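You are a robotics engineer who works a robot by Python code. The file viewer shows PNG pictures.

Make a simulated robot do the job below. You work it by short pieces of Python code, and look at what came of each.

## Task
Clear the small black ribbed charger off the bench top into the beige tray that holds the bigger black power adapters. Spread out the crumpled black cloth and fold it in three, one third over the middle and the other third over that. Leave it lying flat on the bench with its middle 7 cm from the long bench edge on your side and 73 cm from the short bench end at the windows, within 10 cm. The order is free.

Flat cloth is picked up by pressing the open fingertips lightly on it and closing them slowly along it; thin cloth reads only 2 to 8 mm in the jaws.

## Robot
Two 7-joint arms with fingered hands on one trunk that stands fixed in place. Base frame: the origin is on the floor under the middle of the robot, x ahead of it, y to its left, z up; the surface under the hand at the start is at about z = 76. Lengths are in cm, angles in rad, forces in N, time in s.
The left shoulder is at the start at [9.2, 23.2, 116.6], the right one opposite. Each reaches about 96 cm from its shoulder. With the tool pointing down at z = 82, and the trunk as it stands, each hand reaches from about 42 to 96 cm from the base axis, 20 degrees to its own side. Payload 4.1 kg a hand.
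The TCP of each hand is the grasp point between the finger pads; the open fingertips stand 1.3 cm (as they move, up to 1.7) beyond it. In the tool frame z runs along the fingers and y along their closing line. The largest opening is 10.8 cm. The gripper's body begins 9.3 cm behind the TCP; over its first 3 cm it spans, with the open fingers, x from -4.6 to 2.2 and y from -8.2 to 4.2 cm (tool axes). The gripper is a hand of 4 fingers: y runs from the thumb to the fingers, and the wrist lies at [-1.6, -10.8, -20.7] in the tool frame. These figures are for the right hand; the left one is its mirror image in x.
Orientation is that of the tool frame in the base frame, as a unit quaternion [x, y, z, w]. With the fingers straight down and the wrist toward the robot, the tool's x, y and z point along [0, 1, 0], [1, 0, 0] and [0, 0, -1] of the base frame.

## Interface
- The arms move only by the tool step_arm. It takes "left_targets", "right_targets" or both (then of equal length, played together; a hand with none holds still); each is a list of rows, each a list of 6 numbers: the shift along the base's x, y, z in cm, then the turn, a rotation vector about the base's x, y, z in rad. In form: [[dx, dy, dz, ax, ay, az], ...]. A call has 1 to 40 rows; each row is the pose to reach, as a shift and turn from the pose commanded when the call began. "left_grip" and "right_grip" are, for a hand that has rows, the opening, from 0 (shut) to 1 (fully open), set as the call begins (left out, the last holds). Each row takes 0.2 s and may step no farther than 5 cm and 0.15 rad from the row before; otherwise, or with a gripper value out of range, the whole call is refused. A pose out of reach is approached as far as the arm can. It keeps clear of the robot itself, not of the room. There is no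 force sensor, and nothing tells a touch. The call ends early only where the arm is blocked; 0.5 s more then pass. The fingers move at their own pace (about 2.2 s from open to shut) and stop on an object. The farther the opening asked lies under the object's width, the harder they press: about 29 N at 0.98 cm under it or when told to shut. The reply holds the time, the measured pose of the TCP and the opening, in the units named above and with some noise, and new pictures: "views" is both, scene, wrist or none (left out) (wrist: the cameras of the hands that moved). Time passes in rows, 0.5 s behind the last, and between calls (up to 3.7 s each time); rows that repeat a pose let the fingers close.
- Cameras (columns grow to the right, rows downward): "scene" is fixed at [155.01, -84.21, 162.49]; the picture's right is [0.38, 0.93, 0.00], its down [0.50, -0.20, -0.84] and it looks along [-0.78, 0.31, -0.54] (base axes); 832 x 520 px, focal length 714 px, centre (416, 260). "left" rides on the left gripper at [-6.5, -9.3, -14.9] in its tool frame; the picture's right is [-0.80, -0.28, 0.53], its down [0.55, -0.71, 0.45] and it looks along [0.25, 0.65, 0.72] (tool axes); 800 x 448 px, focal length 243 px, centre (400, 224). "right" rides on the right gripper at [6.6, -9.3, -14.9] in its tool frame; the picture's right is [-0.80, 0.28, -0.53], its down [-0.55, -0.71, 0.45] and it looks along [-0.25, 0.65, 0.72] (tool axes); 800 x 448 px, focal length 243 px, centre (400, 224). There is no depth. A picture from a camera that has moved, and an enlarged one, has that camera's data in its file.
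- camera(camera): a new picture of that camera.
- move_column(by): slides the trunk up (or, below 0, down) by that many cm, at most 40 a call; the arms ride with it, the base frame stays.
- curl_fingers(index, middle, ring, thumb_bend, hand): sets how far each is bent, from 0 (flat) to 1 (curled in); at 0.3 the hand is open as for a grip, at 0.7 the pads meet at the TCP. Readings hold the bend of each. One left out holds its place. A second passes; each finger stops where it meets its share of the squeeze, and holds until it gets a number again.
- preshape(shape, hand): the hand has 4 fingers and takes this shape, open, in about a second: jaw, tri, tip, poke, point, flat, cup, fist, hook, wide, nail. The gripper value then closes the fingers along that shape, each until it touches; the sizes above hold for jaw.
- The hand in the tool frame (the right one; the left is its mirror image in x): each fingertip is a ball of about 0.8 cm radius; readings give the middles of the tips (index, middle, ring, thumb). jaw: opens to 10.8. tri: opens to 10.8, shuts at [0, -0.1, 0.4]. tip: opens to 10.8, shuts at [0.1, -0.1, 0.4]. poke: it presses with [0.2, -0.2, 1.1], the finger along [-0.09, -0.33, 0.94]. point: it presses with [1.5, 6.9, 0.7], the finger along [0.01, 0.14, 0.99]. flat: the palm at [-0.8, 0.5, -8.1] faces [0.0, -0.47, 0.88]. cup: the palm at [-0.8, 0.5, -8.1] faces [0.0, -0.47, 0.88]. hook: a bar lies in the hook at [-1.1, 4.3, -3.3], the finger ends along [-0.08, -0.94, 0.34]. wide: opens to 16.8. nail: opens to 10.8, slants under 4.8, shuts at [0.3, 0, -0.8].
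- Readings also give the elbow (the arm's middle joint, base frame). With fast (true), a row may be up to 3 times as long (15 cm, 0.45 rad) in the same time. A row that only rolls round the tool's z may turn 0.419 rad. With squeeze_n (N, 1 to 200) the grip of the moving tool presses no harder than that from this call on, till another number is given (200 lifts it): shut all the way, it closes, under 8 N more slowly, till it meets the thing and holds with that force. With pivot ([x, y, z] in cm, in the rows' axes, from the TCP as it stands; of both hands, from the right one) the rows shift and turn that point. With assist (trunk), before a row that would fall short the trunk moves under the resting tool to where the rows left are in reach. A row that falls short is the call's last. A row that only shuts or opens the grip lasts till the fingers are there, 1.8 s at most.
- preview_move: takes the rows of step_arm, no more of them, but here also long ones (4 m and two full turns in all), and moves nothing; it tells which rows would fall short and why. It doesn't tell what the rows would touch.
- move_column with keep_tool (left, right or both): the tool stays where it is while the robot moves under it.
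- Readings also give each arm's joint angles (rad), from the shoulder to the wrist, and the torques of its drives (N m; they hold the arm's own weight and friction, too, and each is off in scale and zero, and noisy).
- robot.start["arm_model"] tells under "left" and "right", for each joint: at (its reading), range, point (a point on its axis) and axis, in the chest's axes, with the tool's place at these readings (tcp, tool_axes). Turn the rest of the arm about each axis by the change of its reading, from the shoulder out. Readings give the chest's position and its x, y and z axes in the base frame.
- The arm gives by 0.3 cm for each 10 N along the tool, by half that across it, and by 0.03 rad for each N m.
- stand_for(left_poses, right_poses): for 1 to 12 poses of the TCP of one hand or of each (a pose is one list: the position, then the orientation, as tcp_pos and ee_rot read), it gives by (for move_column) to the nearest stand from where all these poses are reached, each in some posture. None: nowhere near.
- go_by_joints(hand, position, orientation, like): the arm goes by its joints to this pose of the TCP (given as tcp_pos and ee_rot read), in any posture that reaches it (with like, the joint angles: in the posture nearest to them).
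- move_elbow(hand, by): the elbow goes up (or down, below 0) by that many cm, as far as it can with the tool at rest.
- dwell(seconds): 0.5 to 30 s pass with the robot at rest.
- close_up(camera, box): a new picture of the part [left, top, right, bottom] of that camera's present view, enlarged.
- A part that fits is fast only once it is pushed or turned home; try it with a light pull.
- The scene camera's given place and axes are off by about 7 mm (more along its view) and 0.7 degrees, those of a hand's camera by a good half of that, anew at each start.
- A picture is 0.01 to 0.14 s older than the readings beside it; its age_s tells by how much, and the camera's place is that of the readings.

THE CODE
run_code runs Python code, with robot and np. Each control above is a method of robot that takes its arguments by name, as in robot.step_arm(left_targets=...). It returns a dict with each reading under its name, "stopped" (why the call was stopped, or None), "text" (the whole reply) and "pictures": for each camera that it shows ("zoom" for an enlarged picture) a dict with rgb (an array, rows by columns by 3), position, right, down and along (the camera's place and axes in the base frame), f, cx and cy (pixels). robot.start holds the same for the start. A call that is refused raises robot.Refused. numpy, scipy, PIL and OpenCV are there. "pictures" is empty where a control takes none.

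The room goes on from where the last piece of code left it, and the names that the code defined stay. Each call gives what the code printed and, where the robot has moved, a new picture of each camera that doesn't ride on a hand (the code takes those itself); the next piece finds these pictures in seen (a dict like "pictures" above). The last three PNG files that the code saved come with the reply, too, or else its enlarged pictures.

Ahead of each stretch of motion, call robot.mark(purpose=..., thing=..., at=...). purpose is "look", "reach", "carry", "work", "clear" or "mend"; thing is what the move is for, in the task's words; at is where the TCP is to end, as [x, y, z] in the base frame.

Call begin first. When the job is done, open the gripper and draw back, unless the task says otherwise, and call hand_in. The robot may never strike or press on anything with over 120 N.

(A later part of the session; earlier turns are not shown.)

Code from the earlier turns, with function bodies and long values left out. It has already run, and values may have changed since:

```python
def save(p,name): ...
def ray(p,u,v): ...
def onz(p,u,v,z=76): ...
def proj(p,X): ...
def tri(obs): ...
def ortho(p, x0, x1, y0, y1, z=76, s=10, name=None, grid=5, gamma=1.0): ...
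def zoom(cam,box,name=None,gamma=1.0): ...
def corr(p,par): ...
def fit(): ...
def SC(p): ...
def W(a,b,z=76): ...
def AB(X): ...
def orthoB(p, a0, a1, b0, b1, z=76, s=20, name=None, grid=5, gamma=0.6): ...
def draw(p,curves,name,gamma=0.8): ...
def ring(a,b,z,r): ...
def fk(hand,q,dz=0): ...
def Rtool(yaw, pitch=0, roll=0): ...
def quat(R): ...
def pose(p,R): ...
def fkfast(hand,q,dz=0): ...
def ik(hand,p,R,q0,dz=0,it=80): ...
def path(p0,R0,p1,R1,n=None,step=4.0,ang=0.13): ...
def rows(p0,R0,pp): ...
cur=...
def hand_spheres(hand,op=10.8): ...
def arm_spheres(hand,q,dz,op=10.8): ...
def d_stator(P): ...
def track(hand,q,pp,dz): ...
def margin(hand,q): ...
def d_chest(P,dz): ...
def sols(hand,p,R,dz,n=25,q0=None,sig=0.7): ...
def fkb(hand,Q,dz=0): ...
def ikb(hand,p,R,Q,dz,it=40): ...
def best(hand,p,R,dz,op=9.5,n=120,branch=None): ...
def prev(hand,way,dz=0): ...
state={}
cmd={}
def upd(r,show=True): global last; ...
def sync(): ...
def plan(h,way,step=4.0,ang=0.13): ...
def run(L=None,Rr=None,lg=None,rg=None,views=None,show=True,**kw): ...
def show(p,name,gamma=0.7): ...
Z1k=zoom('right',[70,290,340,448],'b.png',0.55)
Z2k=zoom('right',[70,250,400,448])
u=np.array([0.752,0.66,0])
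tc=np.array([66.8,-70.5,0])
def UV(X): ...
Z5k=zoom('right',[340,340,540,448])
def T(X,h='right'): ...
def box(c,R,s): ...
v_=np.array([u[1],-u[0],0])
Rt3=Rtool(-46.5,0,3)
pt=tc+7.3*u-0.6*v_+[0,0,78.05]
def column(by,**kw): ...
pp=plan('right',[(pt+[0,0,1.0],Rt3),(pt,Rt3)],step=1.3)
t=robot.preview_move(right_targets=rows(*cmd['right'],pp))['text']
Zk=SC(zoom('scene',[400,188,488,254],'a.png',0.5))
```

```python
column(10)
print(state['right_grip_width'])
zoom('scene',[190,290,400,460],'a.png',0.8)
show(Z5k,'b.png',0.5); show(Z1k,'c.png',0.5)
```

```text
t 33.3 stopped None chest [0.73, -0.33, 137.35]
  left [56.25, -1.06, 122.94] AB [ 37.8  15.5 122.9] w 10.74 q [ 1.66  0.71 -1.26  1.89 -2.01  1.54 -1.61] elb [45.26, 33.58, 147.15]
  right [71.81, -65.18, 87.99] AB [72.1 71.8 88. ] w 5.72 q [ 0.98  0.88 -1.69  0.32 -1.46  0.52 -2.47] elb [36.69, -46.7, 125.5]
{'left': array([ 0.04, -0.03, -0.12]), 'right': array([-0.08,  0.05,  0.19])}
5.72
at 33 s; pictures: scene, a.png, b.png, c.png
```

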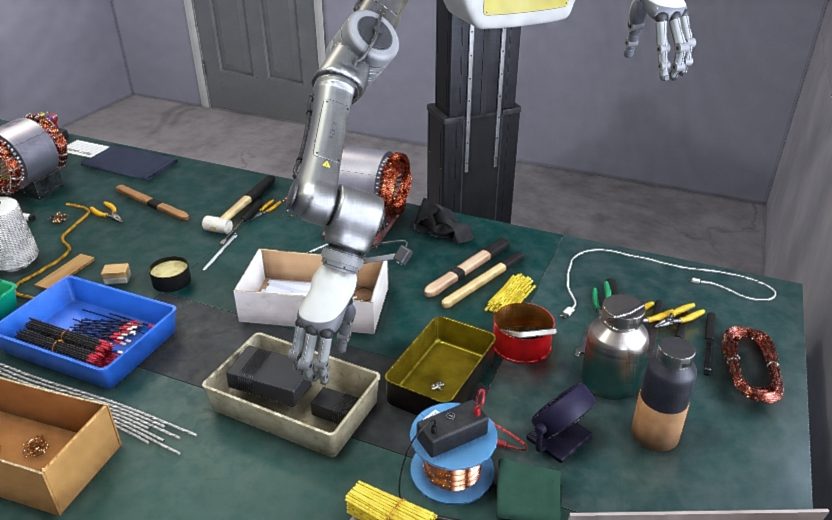

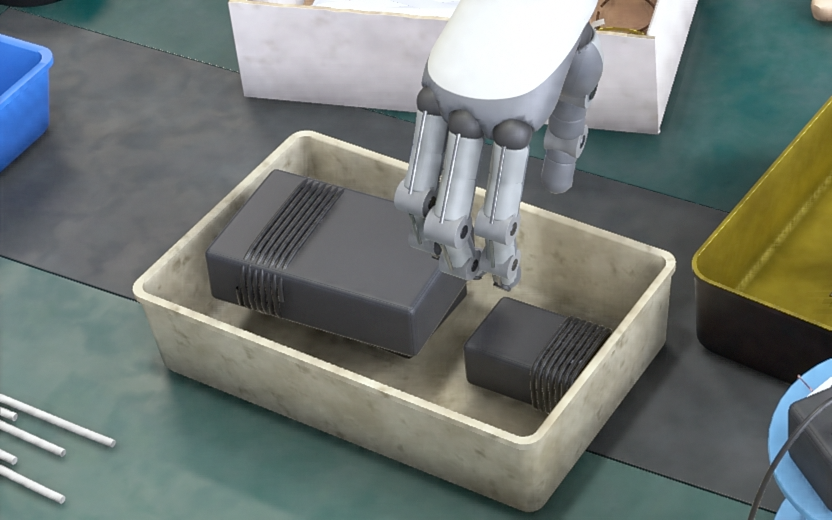

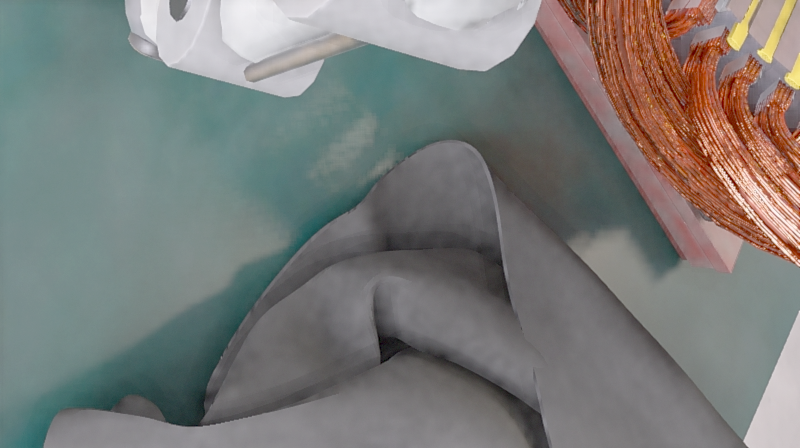

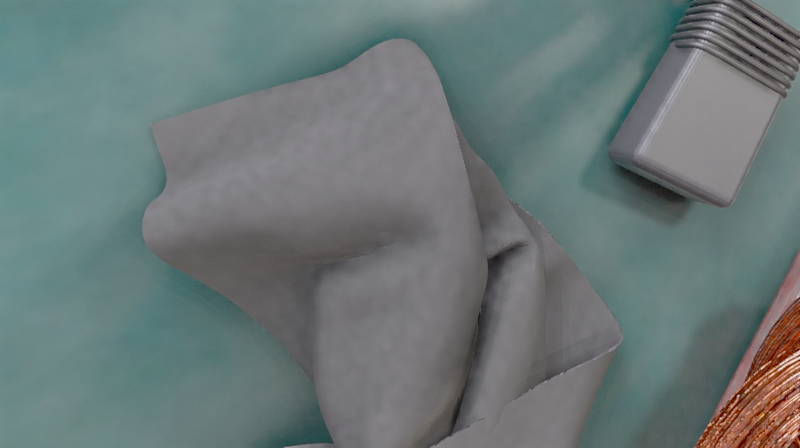

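```python
DZ=23
C1=np.array([29.4,-18.5,76.1]); print(AB(C1), AB(onz(Zk,671,391,76.1)),AB(onz(Zk,532,260,76.1)))
for yaw in (-75,-90,-110,-135,-160):
    R=Rtool(yaw,0,0)
    pp=plan('left',[([42,-8,104],Rtool(yaw*0.6,0,0)),(C1+[1,3,16],R),(C1+[0,0,1.3],R)],step=4.8,ang=0.145)
    print(yaw,len(pp),robot.preview_move(left_targets=rows(*cmd['left'],pp[:40]))['text'].split('\n')[0])
    for x in best('left',C1+[0,0,1.3],R,DZ,branch=1,n=200)[:1]: print('   ',*[np.round(y,2) for y in x])
```

```text
[69.08433252  8.83883476 76.1       ] [69.03090935  8.89744074 76.1       ] [75.4285188   3.27827111 76.1       ]
-75 14 every row is in reach
    0.17 11.49 9.23 [ 0.7   0.16 -1.51  1.54 -2.69  0.78 -2.74] [ 32.72  24.24 108.25]
-90 16 every row is in reach
    0.39 10.38 11.2 [ 1.11  0.06 -1.9   1.44 -2.48  0.44 -2.56] [ 41.01  17.1  118.56]
-110 18 every row is in reach
    0.53 9.44 14.78 [ 0.77  0.13 -1.55  1.28 -1.89  0.65  2.4 ] [ 34.49  22.5  109.82]
-135 21 every row is in reach
    0.44 9.31 17.76 [ 0.79  0.04 -1.54  1.09 -1.59  0.88  1.77] [ 34.41  19.06 110.12]
-160 24 left hand would fall short: row 20, 21, 22, 23, 24 (row 20: the arm would meet the robot's body; short by 1.9 cm and 0.105 rad; another posture of the arm reaches the last pose; with assist the robot looks for a place from which the rows are in reach)
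    0.32 8.49 16.51 [ 0.88 -0.08 -1.61  0.89 -1.42  1.11  1.33] [ 34.91  13.74 112.04]
at 33 s; pictures: scene
```

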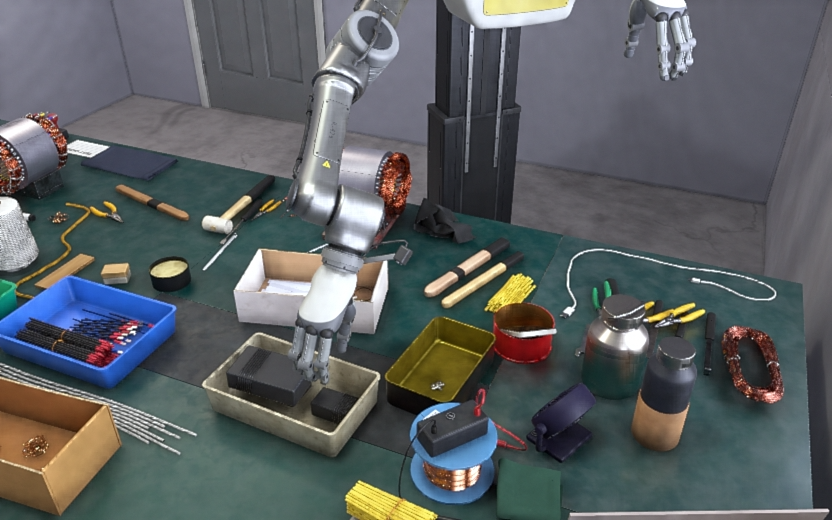

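```python
robot.mark(purpose='reach',thing='black cloth',at=[29.0,-19.5,77.3])
pp=plan('left',[([43,-8,106],Rtool(-52,0,0)),(C1+[0,1,15],Rtool(-95,0,0))],step=4.5,ang=0.14)
r=run(L=pp,lg=0.45,views='wrist'); L1=r['pictures']['left']; show(L1,'a.png',0.6)
print(proj(L1,W(77,7,78)))
```

```text
t 37.0 stopped None chest [0.55, -0.41, 137.31]
  left [29.32, -17.34, 91.31] AB [68.3  8.  91.3] w 4.9 q [ 1.37  0.18 -1.79  1.79 -2.31  0.56 -2.55] elb [46.26, 18.68, 129.07]
  right [71.79, -65.23, 88.04] AB [72.2 71.9 88. ] w 5.72 q [ 0.99  0.88 -1.69  0.32 -1.46  0.52 -2.47] elb [36.51, -46.79, 125.68]
  err left [-0.08  0.16  0.21] [-0.003  0.012  0.003]
[483.98888845 240.4731456 ]
at 37 s; pictures: scene, a.png
```

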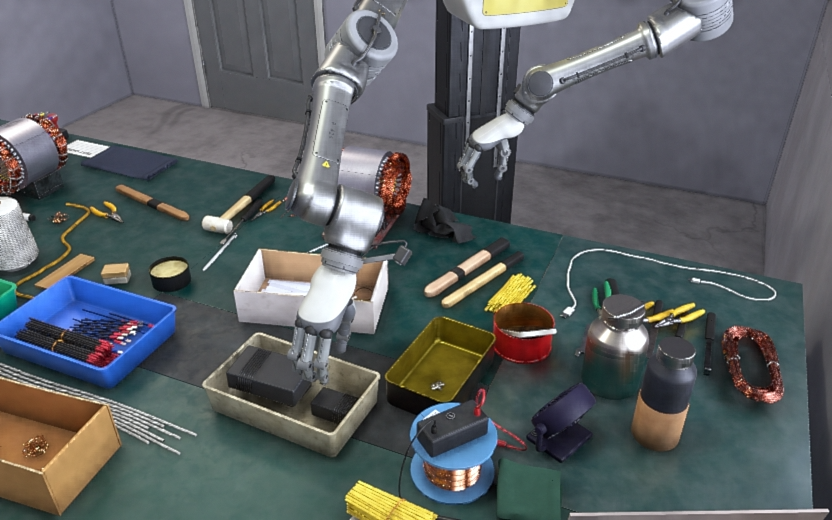

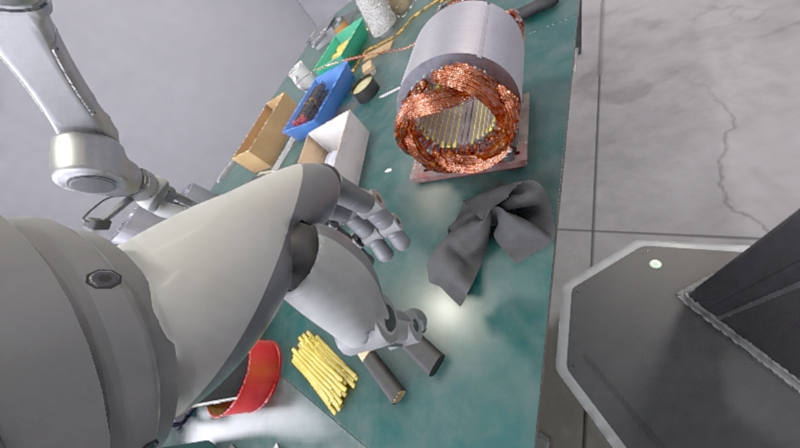

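```python
ZL1=zoom('left',[385,170,605,315],'a.png',0.55)
ZLs=zoom('left',[370,0,600,200],'b.png',0.8)
orthoB(ZL1,62,92,-3,20,z=76.1,s=30,name='c.png',gamma=0.55)
```

```text
at 37 s; pictures: a.png, b.png, c.png
```

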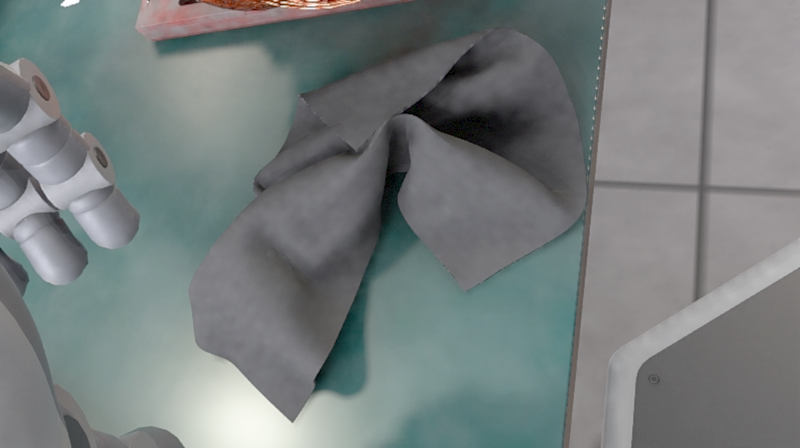

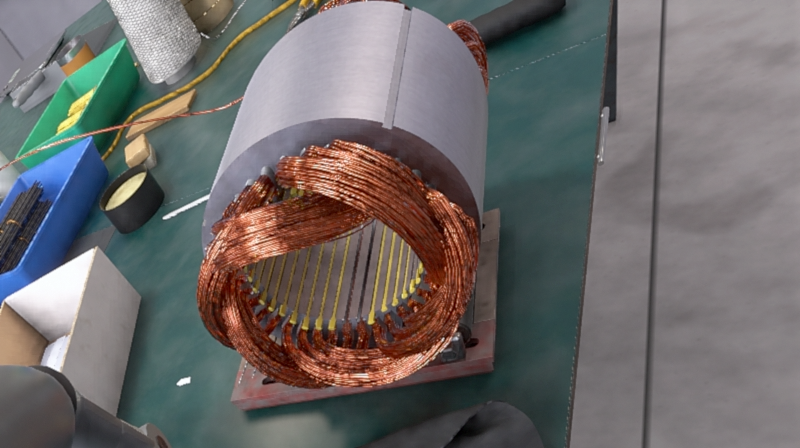

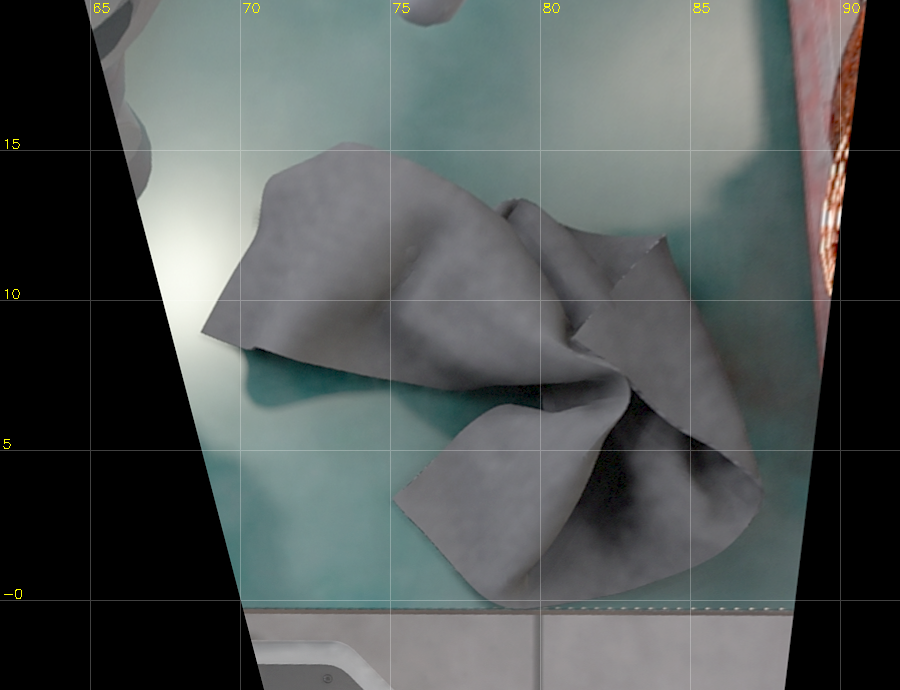

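```python
for n,a,b in [('C1',(671,391),(293,422)),('C2',(532,260),(468,291)),('C3',(371,176),(358,151)),('ridge',(348,131),(403,116)),('peak',(260,76),(497,29)),('nearbump',(462,170),(583,210)),('tip',(523,440),(197,346)),('bumpC1',(628,294),(316,383)),('fold',(185,287),(302,95))]:
    X,e=tri([(Zk,*a),(ZL1,*b)]); print(n,np.round(X,1),np.round(AB(X),1),e)
def rep(hand,p,R,op=3,branch=None,n=150,dz=None):
    bb=best(hand,np.array(p),R,DZ if dz is None else dz,op=op,n=n); s=''
    for br in (1,-1):
        b=[x for x in bb if x[3][5]*br>0 and x[2]>0]
        if b:
            x=max(b,key=lambda x:x[0]); s+=' | br%d m%.2f st%.1f q%s e%s'%(br,x[0],x[1],np.round(x[3],1),np.round(x[4]))
        else: s+=' | br%d none'%br
    return s
for p,yaw in [(W(78,3.4,77.3),-125),(W(78,3.4,77.3),-100),(W(72,-2,82),-95),(W(76,3,102),-85),(W(82,3,100),-85),(W(67,3,78),-80)]:
    print('L',np.round(AB(p)),yaw,rep('left',p,Rtool(yaw)))
for p,yaw in [(W(71,10,77.3),210),(W(71,10,77.3),170),(W(71,10,77.3),107),(W(78,20,102),140),(W(78,20,102),50),(W(83,20,100),140),(W(70,20,78),140),(W(70,20,78),50)]:
    print('R',np.round(AB(p)),yaw,rep('right',p,Rtool(yaw)))
```

```text
C1 [ 29.6 -18.4  76.1] [68.9  8.9 76.1] [[5.1, 1.5], [-0.2, -4.1]]
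C2 [ 21.1 -19.   76.1] [75.3  3.3 76.1] [[4.7, 2.2], [-0.4, -4.2]]
C3 [ 21.1 -24.4  80.1] [79.1  7.1 80.1] [[4.3, 3.1], [-0.2, -4.0]]
ridge [ 19.  -24.2  80.5] [80.5  5.5 80.5] [[4.5, 3.5], [-0.1, -4.5]]
peak [ 14.2 -25.1  80.2] [84.5  2.8 80.2] [[3.6, 3.4], [-0.0, -4.0]]
nearbump [ 16.1 -19.   76.6] [78.8 -0.2 76.6] [[6.3, 3.7], [-0.4, -6.2]]
tip [ 31.4 -23.7  76.5] [71.3 13.9 76.5] [[16.6, 6.2], [-0.1, -11.7]]
bumpC1 [ 27.6 -18.6  78.2] [70.5  7.6 78.2] [[13.7, 4.5], [-0.5, -11.7]]
fold [ 21.1 -30.4  77.6] [83.4 11.3 77.6] [[4.3, 3.5], [-0.1, -3.5]]
L [78.  3. 77.] -125  | br1 m0.41 st2.7 q[ 0.5  0.  -1.4  1.3 -2.1  1.   2.1] e[ 25.  20. 103.] | br-1 m0.45 st2.7 q[ 0.6  0.  -1.7  1.7  0.8 -0.9 -0.4] e[ 27.  21. 105.]
L [78.  3. 77.] -100  | br1 m0.34 st2.5 q[ 0.3  0.1 -1.3  1.5 -2.5  0.9  2.7] e[ 21.  23. 102.] | br-1 m0.49 st2.5 q[ 0.5  0.1 -1.7  1.7  0.3 -0.8  0.2] e[ 25.  23. 103.]
L [72. -2. 82.] -95  | br1 m0.29 st9.8 q[ 0.2  0.3 -1.2  1.8 -2.6  1.1  2.7] e[ 18.  31. 101.] | br-1 m0.53 st9.8 q[ 0.8  0.3 -2.   2.   0.1 -0.8  0.8] e[ 35.  28. 111.]
L [ 76.   3. 102.] -85  | br1 m0.40 st11.0 q[ 1.5  0.  -1.6  2.1 -2.4  1.  -2. ] e[ 45.  11. 135.] | br-1 m0.27 st11.0 q[ 2.  -0.1 -2.1  2.2  0.  -0.8  2.2] e[ 41.   3. 147.]
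L [ 82.   3. 100.] -85  | br1 none | br-1 none
L [67.  3. 78.] -80  | br1 m0.19 st14.3 q[ 0.1  0.2 -0.9  1.7 -2.7  1.   2.6] e[ 12.  28. 100.] | br-1 m0.70 st14.3 q[ 0.7  0.3 -1.9  1.8  0.1 -0.8  0.8] e[ 31.  31. 108.]
R [71. 10. 77.] 210  | br1 m0.66 st9.3 q[ 0.9  0.6 -1.8  1.6 -1.7  1.3  0.7] e[ 37. -40. 118.] | br-1 m0.52 st9.3 q[ 0.9  0.7 -1.8  2.   1.3 -1.4 -2.1] e[ 36. -42. 118.]
R [71. 10. 77.] 170  | br1 m0.86 st10.3 q[ 0.8  0.8 -1.7  1.6 -1.5  1.1  1. ] e[ 33. -46. 119.] | br-1 m0.54 st10.3 q[ 0.6  0.8 -1.5  2.   1.4 -1.3 -1.8] e[ 28. -48. 116.]
R [71. 10. 77.] 107  | br1 m0.83 st1.9 q[-0.   0.8 -0.7  1.7 -1.8  1.1  1.5] e[  9. -50. 109.] | br-1 m0.47 st1.9 q[ 0.8  1.  -2.   2.   0.8 -0.2 -0.4] e[ 30. -53. 124.]
R [ 78.  20. 102.] 140  | br1 m0.50 st9.8 q[ 0.3  1.4 -0.7  2.  -1.3  1.5  1.3] e[ 16. -60. 129.] | br-1 m0.17 st9.8 q[ 1.6 -0.2  2.3  2.  -1.7 -1.6  2.3] e[ 43.  -7. 134.]
R [ 78.  20. 102.] 50  | br1 m0.25 st10.2 q[-0.5  1.4  0.   2.3 -1.7  0.7  2.6] e[ -0. -61. 133.] | br-1 m0.16 st10.2 q[ 1.3  1.8 -2.4  2.4 -0.8 -0.1  1.8] e[ 12. -61. 147.]
R [ 83.  20. 100.] 140  | br1 m0.50 st5.8 q[ 0.1  1.4 -0.5  2.  -1.3  1.5  1.1] e[ 11. -61. 130.] | br-1 m0.11 st5.8 q[ 1.3 -0.3  2.   2.  -1.6 -1.9  2.2] e[ 41.  -9. 122.]
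R [70. 20. 78.] 140  | br1 m0.94 st12.6 q[ 0.6  1.  -1.4  1.4 -1.3  1.1  1. ] e[ 27. -51. 119.] | br-1 m0.71 st12.6 q[ 0.9  1.  -1.8  1.8  1.9 -0.8 -1.8] e[ 34. -50. 126.]
R [70. 20. 78.] 50  | br1 m0.79 st0.0 q[-0.3  0.6 -0.1  1.7 -2.1  0.9  2.1] e[ -1. -44. 106.] | br-1 m0.73 st3.3 q[ 0.6  1.2 -1.8  1.7 -1.  -0.3  2. ] e[ 24. -56. 125.]
at 37 s; pictures: none, as the robot has not moved
```

```python
q0=np.array(state['left_joint angles'])
pw=W(66,-2,91); Rw=Rtool(-115)
q1,ok=ik('left',pw,Rw,[1.0,0.2,-1.8,1.9,0.6,-0.8,0.3],DZ); print(q1,ok,fkfast('left',q1,DZ)[2][3])
for s in np.linspace(0,1,11):
    q=q0+(q1-q0)*s; t,R,pts,_=fkfast('left',q,DZ); sp=arm_spheres('left',q,DZ,5)
    print(round(s,1),np.round(t,1),np.round(AB(t),1),'st %.1f chest %.1f minz %.1f'%(d_stator(sp).min(),d_chest(sp[:-6],DZ).min(),(sp[:,2]-sp[:,3]).min()))
Rc1=Rtool(-150); pc1=W(71.3,9.6,77.25)
pp=plan('right',[([66,-60,94],Rtool(-55)),([48,-42,96],Rtool(-100)),(pc1+[3,-3,10],Rc1),(pc1,Rc1)],step=4.6,ang=0.14)
print(len(pp),robot.preview_move(right_targets=rows(*cmd['right'],pp))['text'])
```

```text
[ 1.01748009  0.43887503 -1.87337004  2.2451693   0.59812863 -0.76217182
  0.24245974] True [ 40.91117637  32.08950019 119.10859293]
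0.0 [ 29.1 -17.3  91.3] [68.4  7.8 91.3] st 12.0 chest 11.8 minz 90.1
0.1 [ 20.6 -17.2  95.2] [74.4  1.7 95.2] st 8.7 chest 8.0 minz 92.5
0.2 [ 15.3 -18.6 101.4] [ 79.1  -1.  101.4] st 9.5 chest 5.3 minz 97.1
0.3 [ 14.1 -21.  107.8] [ 81.7  -0.2 107.8] st 12.1 chest 8.4 minz 101.6
0.4 [ 16.6 -23.6 112.4] [ 81.7   3.4 112.4] st 14.3 chest 7.6 minz 104.3
0.5 [ 21.3 -25.4 113.9] [ 79.7   8.  113.9] st 15.2 chest 8.4 minz 106.1
0.6 [ 26.3 -25.7 111.9] [ 76.3  11.7 111.9] st 15.1 chest 9.9 minz 105.3
0.7 [ 29.9 -24.  107.1] [ 72.6  13.1 107.1] st 14.0 chest 10.7 minz 103.6
0.8 [ 30.8 -20.3 100.9] [ 69.3  11.1 100.9] st 13.5 chest 11.5 minz 98.7
0.9 [ 28.7 -15.   95.1] [67.1  5.8 95.1] st 14.4 chest 12.1 minz 93.7
1.0 [23.9 -8.7 91. ] [66. -2. 91.] st 15.9 chest 10.3 minz 89.8
19 right hand would fall short: row 17, 18, 19 (row 17: the arm would meet the other arm; short by 1.2 cm and 0.0 rad; another posture of the arm reaches the last pose; with assist the robot looks for a place from which the rows are in reach)
right fingertips at the last pose, as now bent (base frame): [[25.6, -23.1, 77.1], [24.7, -21.5, 77.0], [23.7, -20.0, 77.5], [31.2, -18.3, 77.2]]
at 37 s; pictures: scene
```

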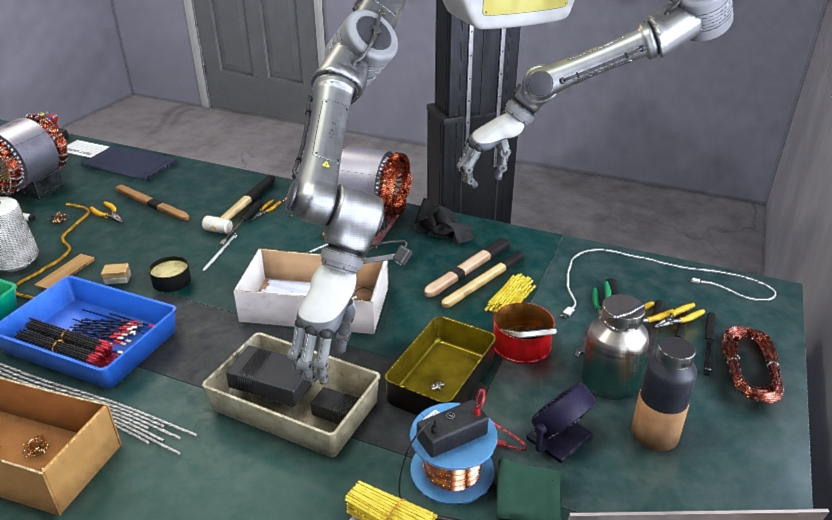

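```python
pw=W(66,-4,89); Rw=Rtool(-115)
q1,ok=ik('left',pw,Rw,q1,DZ); print(q1,ok)
robot.mark(purpose='reach',thing='black cloth',at=[float(x) for x in pw])
try:
    r=robot.go_by_joints(hand='left',position=[float(x) for x in pw],orientation=quat(Rw),like=[float(x) for x in q1]); upd(r); cmd['left']=(pw,Rw)
    print(cur['left'][0]-pw)
    L2=robot.camera(camera='left')['pictures']['left']; show(L2,'a.png',0.6)
except robot.Refused as e: print('refused',e)
```

```text
[ 0.9548451   0.45854397 -1.9074445   2.23903983  0.52899318 -0.76113527
  0.23041048] True
t 40.7 stopped None chest [0.55, -0.2, 137.26]
  left [22.47, -7.24, 88.92] AB [66.  -4.  88.9] w 4.9 q [ 0.94  0.46 -1.9   2.24  0.53 -0.78  0.21] elb [38.84, 33.78, 116.61]
  right [71.74, -65.13, 87.99] AB [72.1 71.8 88. ] w 5.72 q [ 0.99  0.88 -1.69  0.32 -1.46  0.53 -2.47] elb [36.58, -46.54, 125.53]
[-0.03252532  0.00062043 -0.08      ]
at 41 s; pictures: scene, a.png
```

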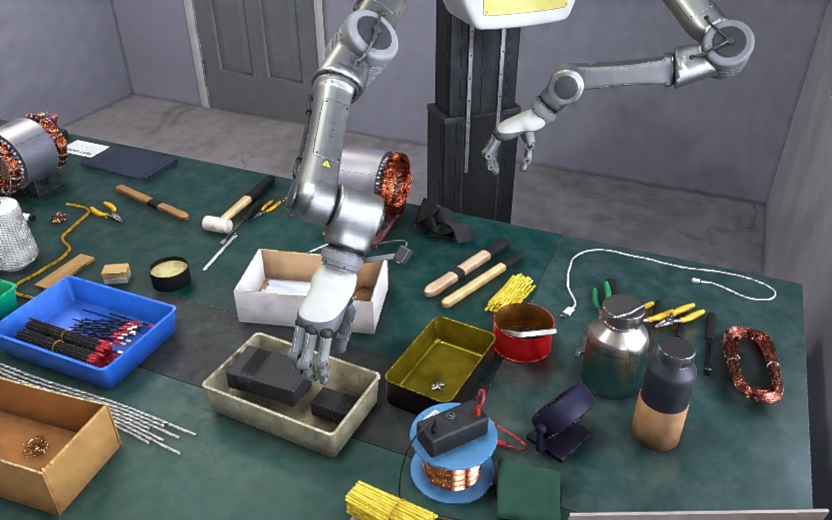

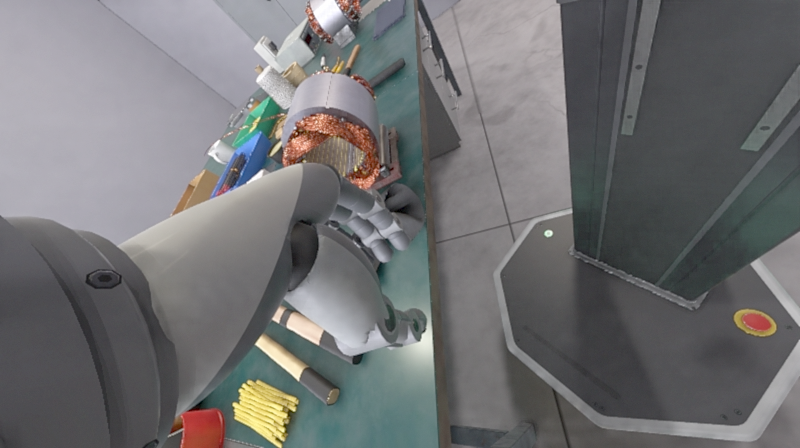

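```python
Rc1=Rtool(-155); pc1=W(71.3,9.9,77.25)
robot.mark(purpose='reach',thing='black cloth',at=[float(x) for x in pc1])
pp=plan('right',[([67,-61,93],Rtool(-52)),([49,-43,95],Rtool(-100)),(pc1+[3,-3,10],Rtool(-150)),(pc1+[0,0,5],Rc1)],step=4.5,ang=0.14)
t=robot.preview_move(right_targets=rows(*cmd['right'],pp+[(pc1,Rc1)]))['text']; print(len(pp),t)
if t.startswith('every'):
    r=run(Rr=pp,rg=0.25,views='wrist'); R7=r['pictures']['right']; show(R7,'a.png',0.6)
    print(state['right_fingertips'])
    Zs1=SC(zoom('scene',[400,170,510,260],'b.png',0.55))
    Zr1=zoom('right',[300,190,520,380],'c.png',0.55)
```

```text
17 every row is in reach
right fingertips at the last pose, as now bent (base frame): [[25.5, -23.0, 77.1], [24.8, -21.4, 77.0], [23.9, -19.8, 77.5], [31.6, -18.8, 77.2]]
t 45.2 stopped None chest [0.46, -0.11, 137.41]
  left [22.5, -7.25, 88.89] AB [66.  -4.  88.9] w 4.9 q [ 0.94  0.46 -1.9   2.24  0.53 -0.77  0.21] elb [38.86, 33.47, 116.9]
  right [28.44, -20.61, 82.69] AB [71.3  9.7 82.7] w 2.79 q [ 0.98  0.72 -1.84  1.74 -1.62  1.31  0.8 ] elb [38.43, -41.64, 122.15]
  err right [-0.14  0.21  0.44] [ 0.004  0.002 -0.002]
[[0.96, 2.11, 0.34], [-1.06, 2.04, 0.43], [-2.75, 2.19, 0.02], [-0.02, -2.17, 0.29]]
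at 45 s; pictures: scene, a.png, b.png, c.png
```

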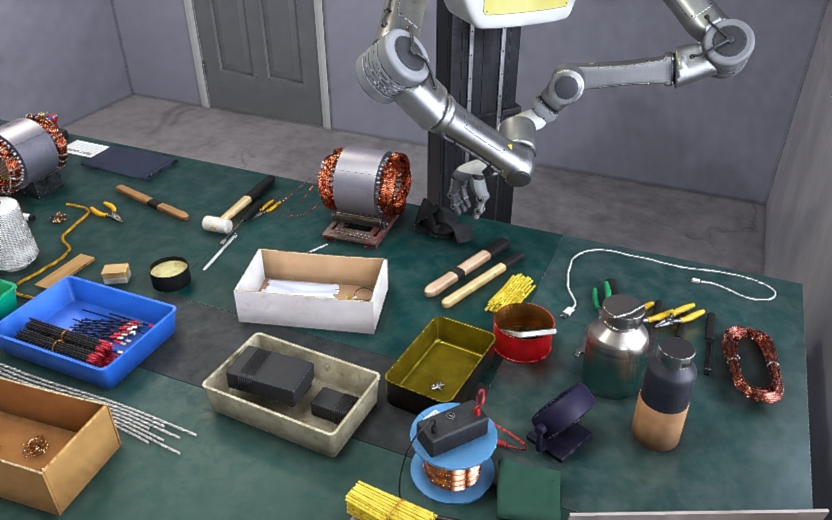

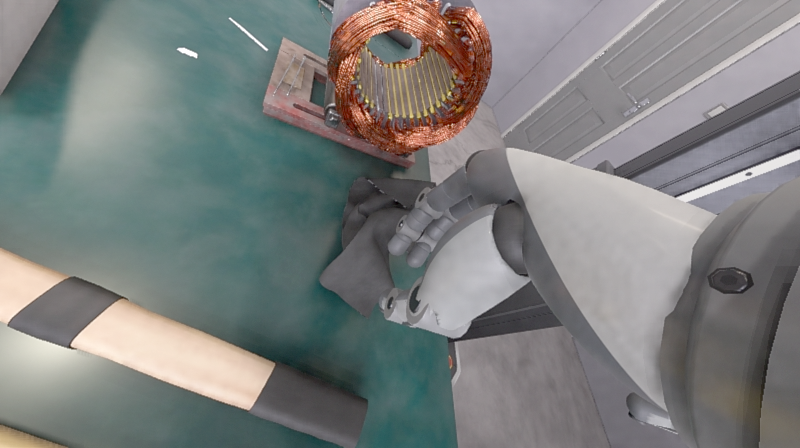

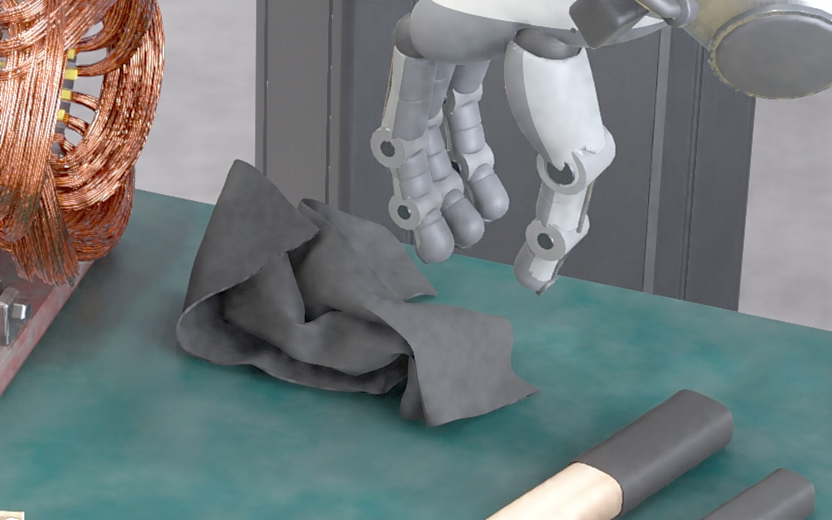

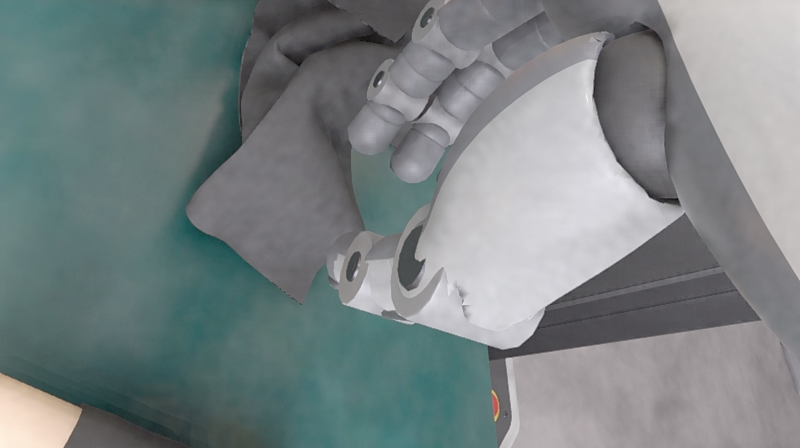

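```python
def tips(h,p=None,R=None):
    if p is None: p,R=cur[h]
    return np.array(state[h+'_fingertips'])@R.T+p
def marks(P,col): return [([x],col) for x in P]
land=tips('right',pc1,Rc1); land0=land.copy(); land0[:,2]=76.1
print(np.round(AB(land),1))
draw(Zs1,marks(tips('right'),(255,0,0))+marks(land0,(0,255,0))+marks([C1],(255,255,0)),'a.png',0.55)
draw(Zr1,marks(tips('right'),(255,0,0))+marks(land0,(0,255,0))+marks([C1],(255,255,0)),'b.png',0.55)
```

```text
[[73.6 10.1 76.9]
 [72.9  8.2 76.8]
 [72.4  6.6 77.2]
 [69.3 10.6 77. ]]
at 45 s; pictures: a.png, b.png
```

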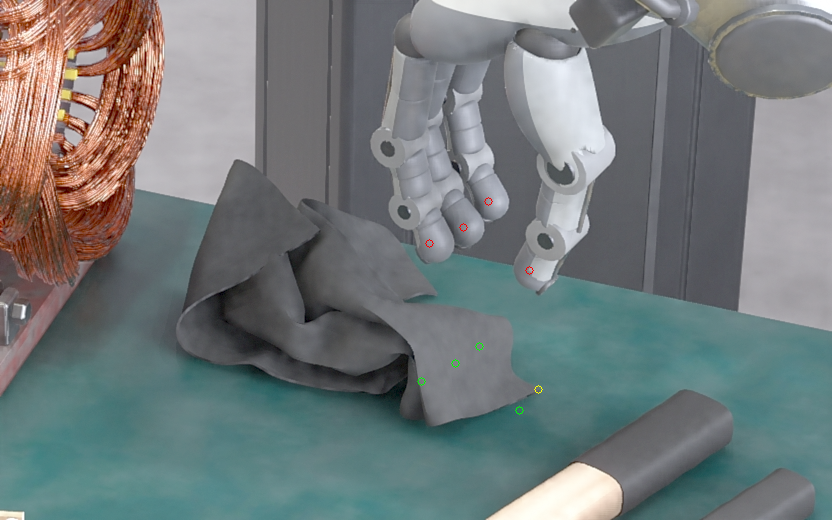

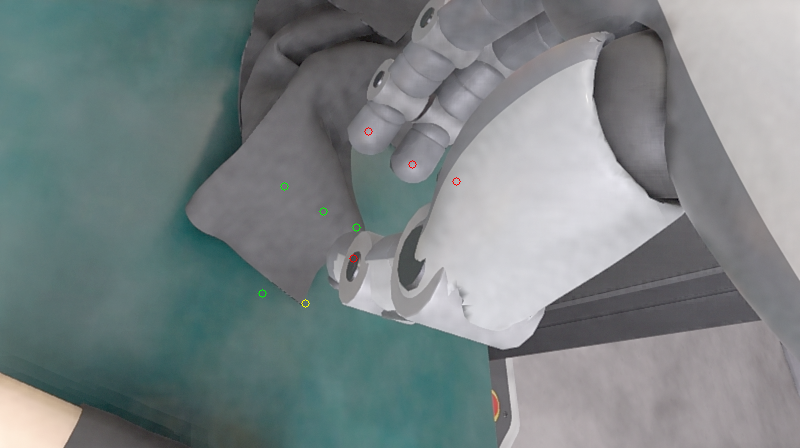

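```python
Rc1=Rtool(-143); pc1=W(71.75,9.45,77.1)
pp=plan('right',[(pc1+[0,0,2],Rc1),(pc1,Rc1,2)],step=2)
t=robot.preview_move(right_targets=rows(*cmd['right'],pp))['text']; print(t)
tq0=np.array(state['right_joint torques'])
if t.startswith('every'):
    r=run(Rr=pp,rg=0.21)
    print(state['right_fingertips'],np.round(AB(tips('right')),2)); print(tq0,state['right_joint torques'])
    Zs2=SC(zoom('scene',[420,195,500,255],'b.png',0.55))
    Zr2=zoom('right',[300,190,520,380],'c.png',0.55)
```

```text
every row is in reach
right fingertips at the last pose, as now bent (base frame): [[26.7, -22.7, 77.0], [25.5, -21.2, 77.0], [24.4, -19.9, 77.4], [29.5, -19.3, 77.1]]
t 46.3 stopped None chest [0.43, -0.08, 137.43]
  left [22.48, -7.24, 88.9] AB [66.  -4.  88.9] w 4.9 q [ 0.94  0.46 -1.9   2.24  0.53 -0.77  0.21] elb [38.86, 33.47, 116.9]
  right [27.79, -20.76, 77.46] AB [71.8  9.3 77.5] w 2.25 q [ 0.95  0.6  -1.91  1.62 -1.73  1.32  0.67] elb [38.26, -38.48, 119.05]
  err right [-0.16  0.06  0.36] [-0.001  0.007 -0.001]
[[0.75, 1.87, 0.42], [-1.0, 1.91, 0.39], [-2.62, 1.86, -0.02], [-0.07, -1.9, 0.33]] [[73.78  9.78 77.05]
 [73.57  8.04 77.09]
 [73.29  6.44 77.5 ]
 [69.93  9.49 77.12]]
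[1.497e+01 4.690e+00 6.410e+00 4.310e+00 1.210e+00 4.400e-01 1.000e-02] [13.89, 4.15, 5.46, 3.42, 0.54, -0.27, -0.08]
at 47 s; pictures: scene, b.png, c.png
```

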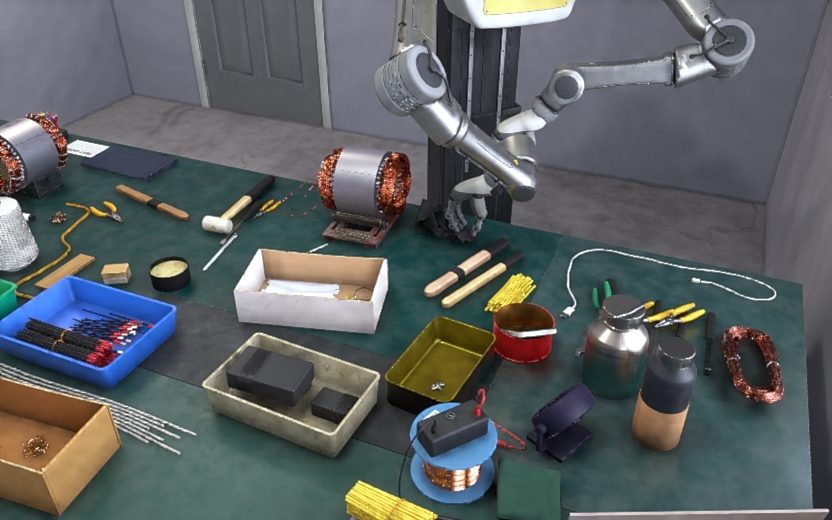

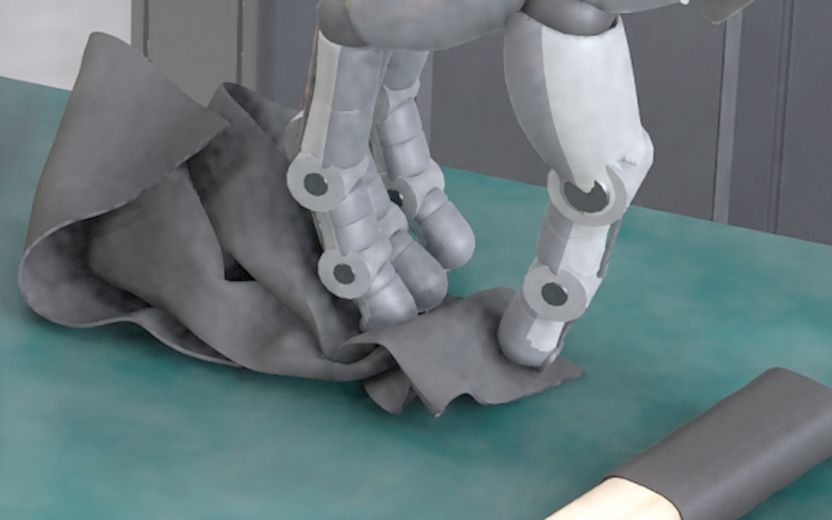

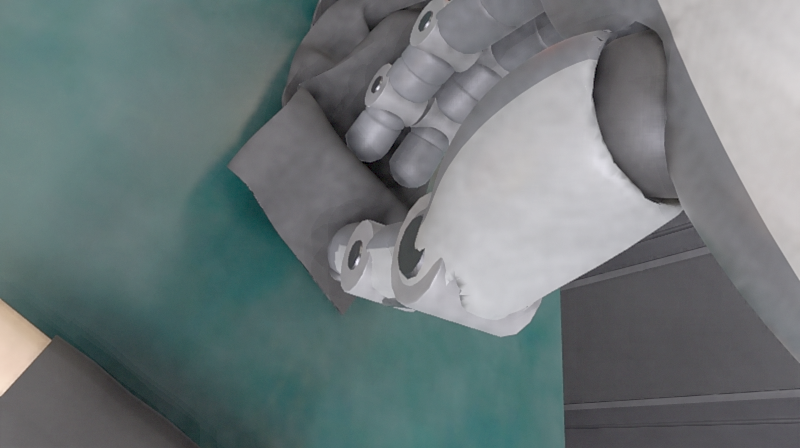

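```python
robot.mark(purpose='work',thing='black cloth',at=[float(x) for x in pc1])
r=run(Rr=[(pc1,Rc1)]*2,rg=0.0,squeeze_n=7)
print(state['right_fingertips'],np.round(AB(tips('right')),2)); print(state['right_joint torques'])
Zs2=SC(zoom('scene',[420,195,500,255],'b.png',0.55))
Zr2=zoom('right',[300,190,520,380],'c.png',0.55)
```

```text
t 47.4 stopped None chest [0.46, -0.15, 137.31]
  left [22.46, -7.23, 88.88] AB [66.  -4.  88.9] w 4.9 q [ 0.94  0.46 -1.9   2.23  0.54 -0.77  0.21] elb [38.86, 33.47, 116.9]
  right [27.73, -20.72, 77.64] AB [71.8  9.2 77.6] w 0.61 q [ 0.95  0.6  -1.91  1.62 -1.73  1.32  0.67] elb [38.65, -38.42, 119.02]
  err right [-0.22  0.1   0.54] [-0.001  0.007 -0.002]
[[0.89, 1.54, 0.42], [-1.03, 0.75, 0.37], [-2.68, 0.65, 0.07], [0.12, -1.07, 0.27]] [[73.49  9.89 77.23]
 [72.43  8.1  77.28]
 [72.1   6.48 77.58]
 [70.79  9.5  77.36]]
[14.77, 3.86, 6.43, 2.18, 0.04, -0.63, -0.15]
at 48 s; pictures: scene, b.png, c.png
```

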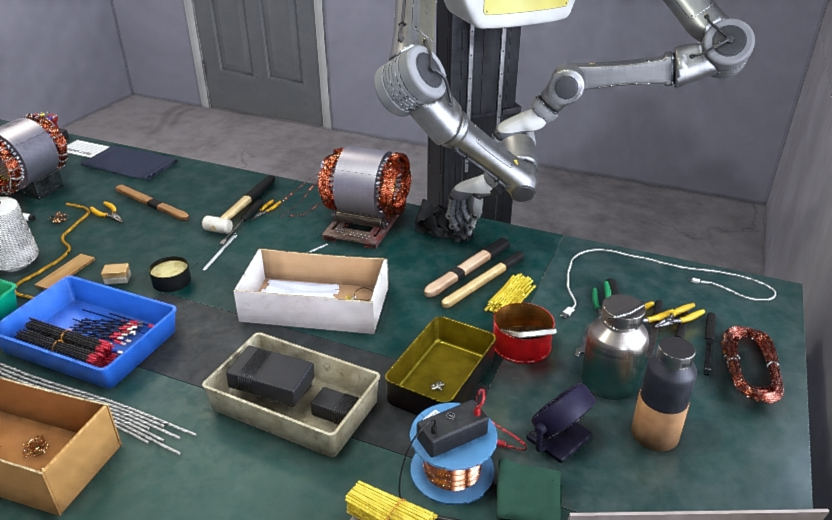

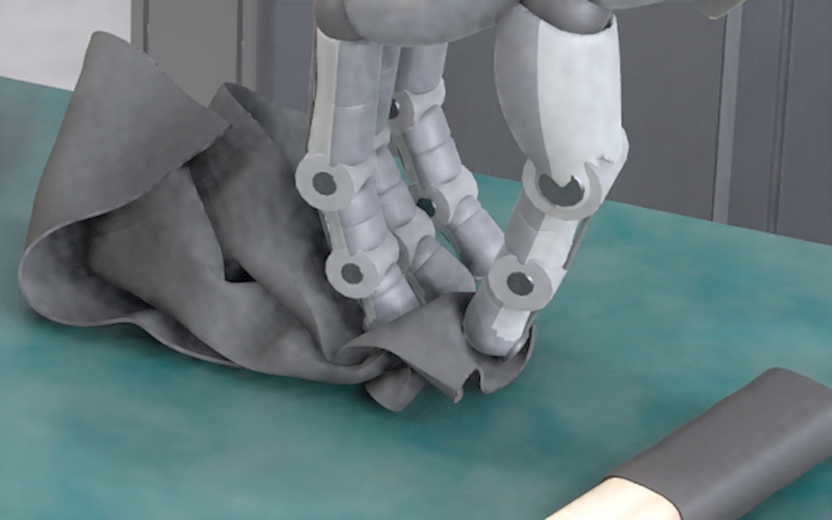

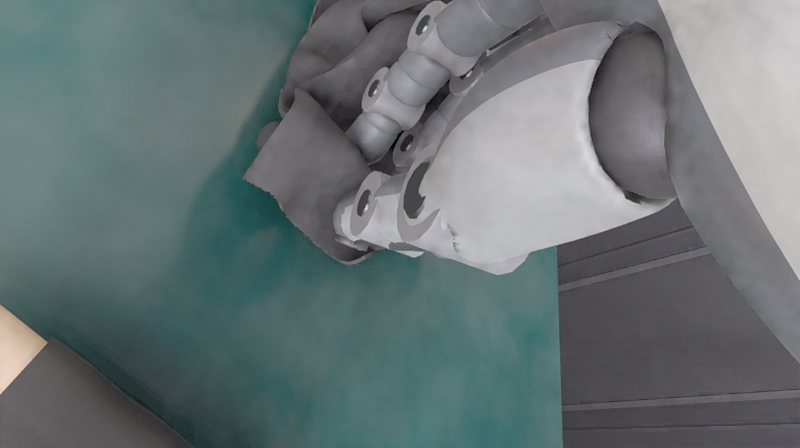

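```python
robot.mark(purpose='work',thing='black cloth',at=[float(x) for x in W(72,11,81)])
r=run(Rr=plan('right',[(pc1+[0,0,1.2],Rc1,2),(W(72,10.5,80.5),Rtool(-150),3)]),rg=0.0,squeeze_n=15)
print(state['right_fingertips'])
Zs2=SC(zoom('scene',[410,180,510,255],'b.png',0.55))
Zr2=zoom('right',[280,170,520,380],'c.png',0.55)
```

```text
t 49.5 stopped None chest [0.46, -0.09, 137.37]
  left [22.48, -7.27, 88.89] AB [66.  -4.  88.9] w 4.9 q [ 0.94  0.46 -1.9   2.24  0.54 -0.77  0.21] elb [38.86, 33.47, 116.9]
  right [28.36, -21.61, 80.8] AB [72.  10.3 80.8] w 0.0 q [ 0.97  0.7  -1.87  1.7  -1.68  1.31  0.73] elb [38.57, -41.49, 121.48]
  err right [-0.15  0.13  0.3 ] [ 0.006  0.003 -0.002]
[[0.76, 1.21, 0.22], [-1.02, 0.32, 0.58], [-2.65, 0.11, 0.06], [0.18, -0.5, 0.38]]
at 50 s; pictures: scene, b.png, c.png
```

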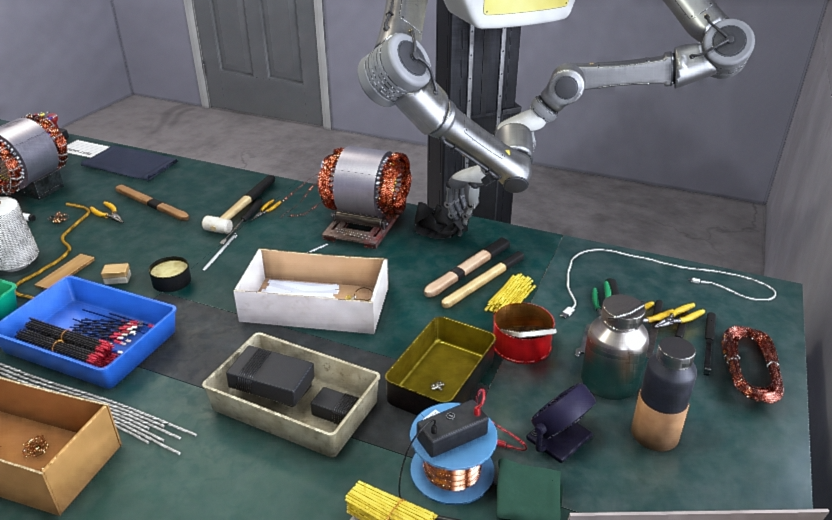

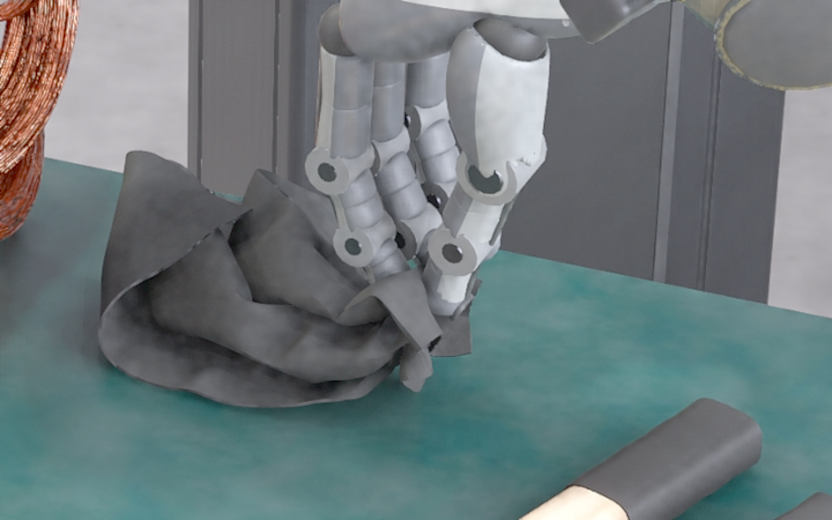

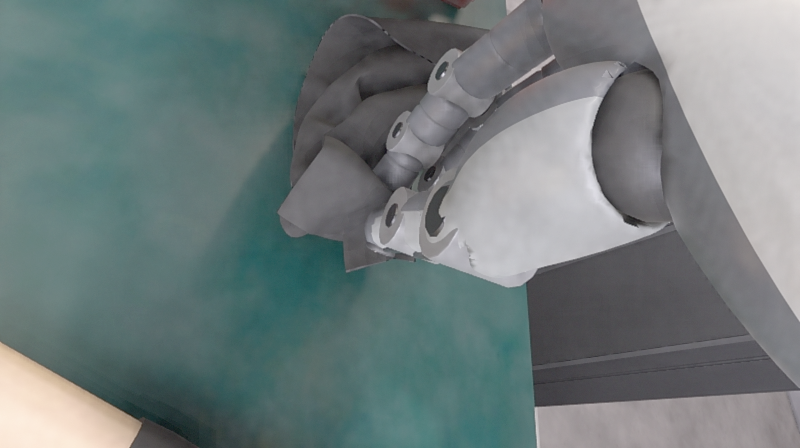

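```python
L3=robot.camera(camera='left')['pictures']['left']; show(L3,'a.png',0.6)
ZL3=zoom('left',[320,150,480,300],'b.png',0.5)
Zr3=zoom('right',[350,210,440,300],'c.png',0.5)
```

```text
at 50 s; pictures: a.png, b.png, c.png
```

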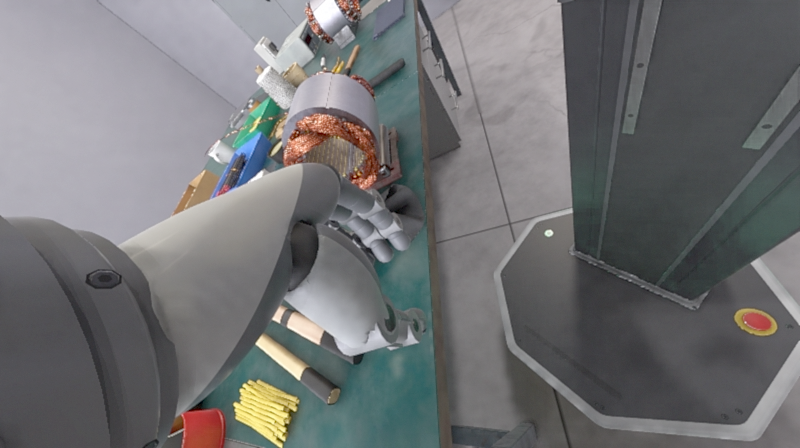

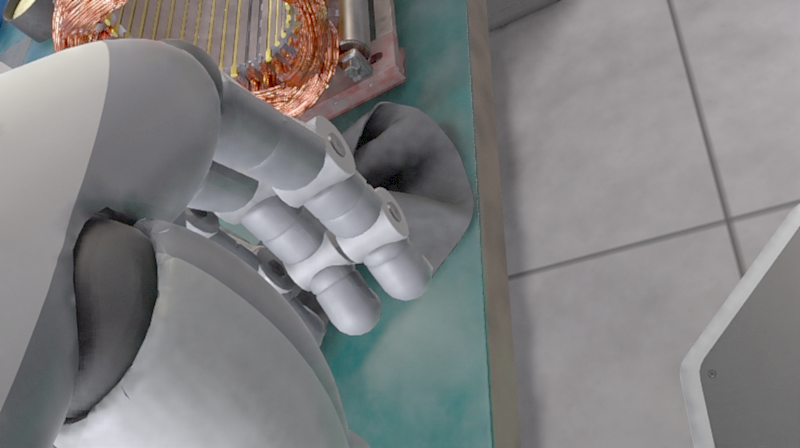

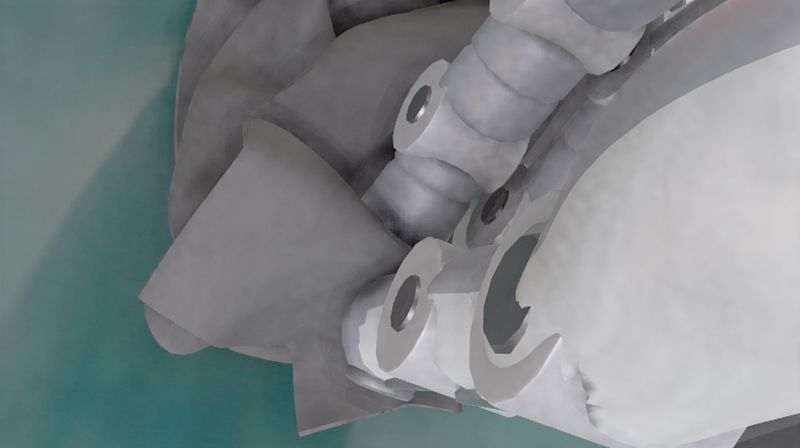

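```python
pup=W(73,13,102); Rup=Rtool(-195)
robot.mark(purpose='work',thing='black cloth',at=[float(x) for x in pup])
pp=plan('right',[(W(73,12,88),Rtool(-165)),(pup,Rup)],step=2.2)
t=robot.preview_move(right_targets=rows(*cmd['right'],pp))['text']; print(t)
if t.startswith('every'):
    r=run(Rr=pp,views='wrist'); R8=r['pictures']['right']; show(R8,'a.png',0.55)
    print(state['right_fingertips'])
    Zs3=SC(zoom('scene',[370,90,550,260],'b.png',0.55))
    L4=robot.camera(camera='left')['pictures']['left']; show(L4,'c.png',0.55)
```

```text
every row is in reach
right fingertips at the last pose, as now bent (base frame): [[28.0, -24.5, 102.0], [29.4, -23.0, 101.7], [29.9, -21.4, 102.3], [29.8, -24.4, 101.9]]
t 52.3 stopped None chest [0.46, -0.17, 137.49]
  left [22.48, -7.28, 88.88] AB [66.  -4.  88.9] w 4.9 q [ 0.94  0.46 -1.9   2.23  0.54 -0.77  0.21] elb [39.09, 33.29, 117.05]
  right [29.48, -24.04, 102.25] AB [ 72.9  12.8 102.2] w 0.0 q [ 1.1   1.24 -1.63  2.13 -1.25  1.23  1.19] elb [31.39, -54.71, 136.24]
  err right [-0.09  0.17  0.25] [ 0.007 -0.002  0.002]
[[0.97, 1.29, 0.35], [-1.02, 0.32, 0.58], [-2.65, 0.11, 0.06], [0.2, -0.27, 0.3]]
at 53 s; pictures: scene, a.png, b.png, c.png
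```

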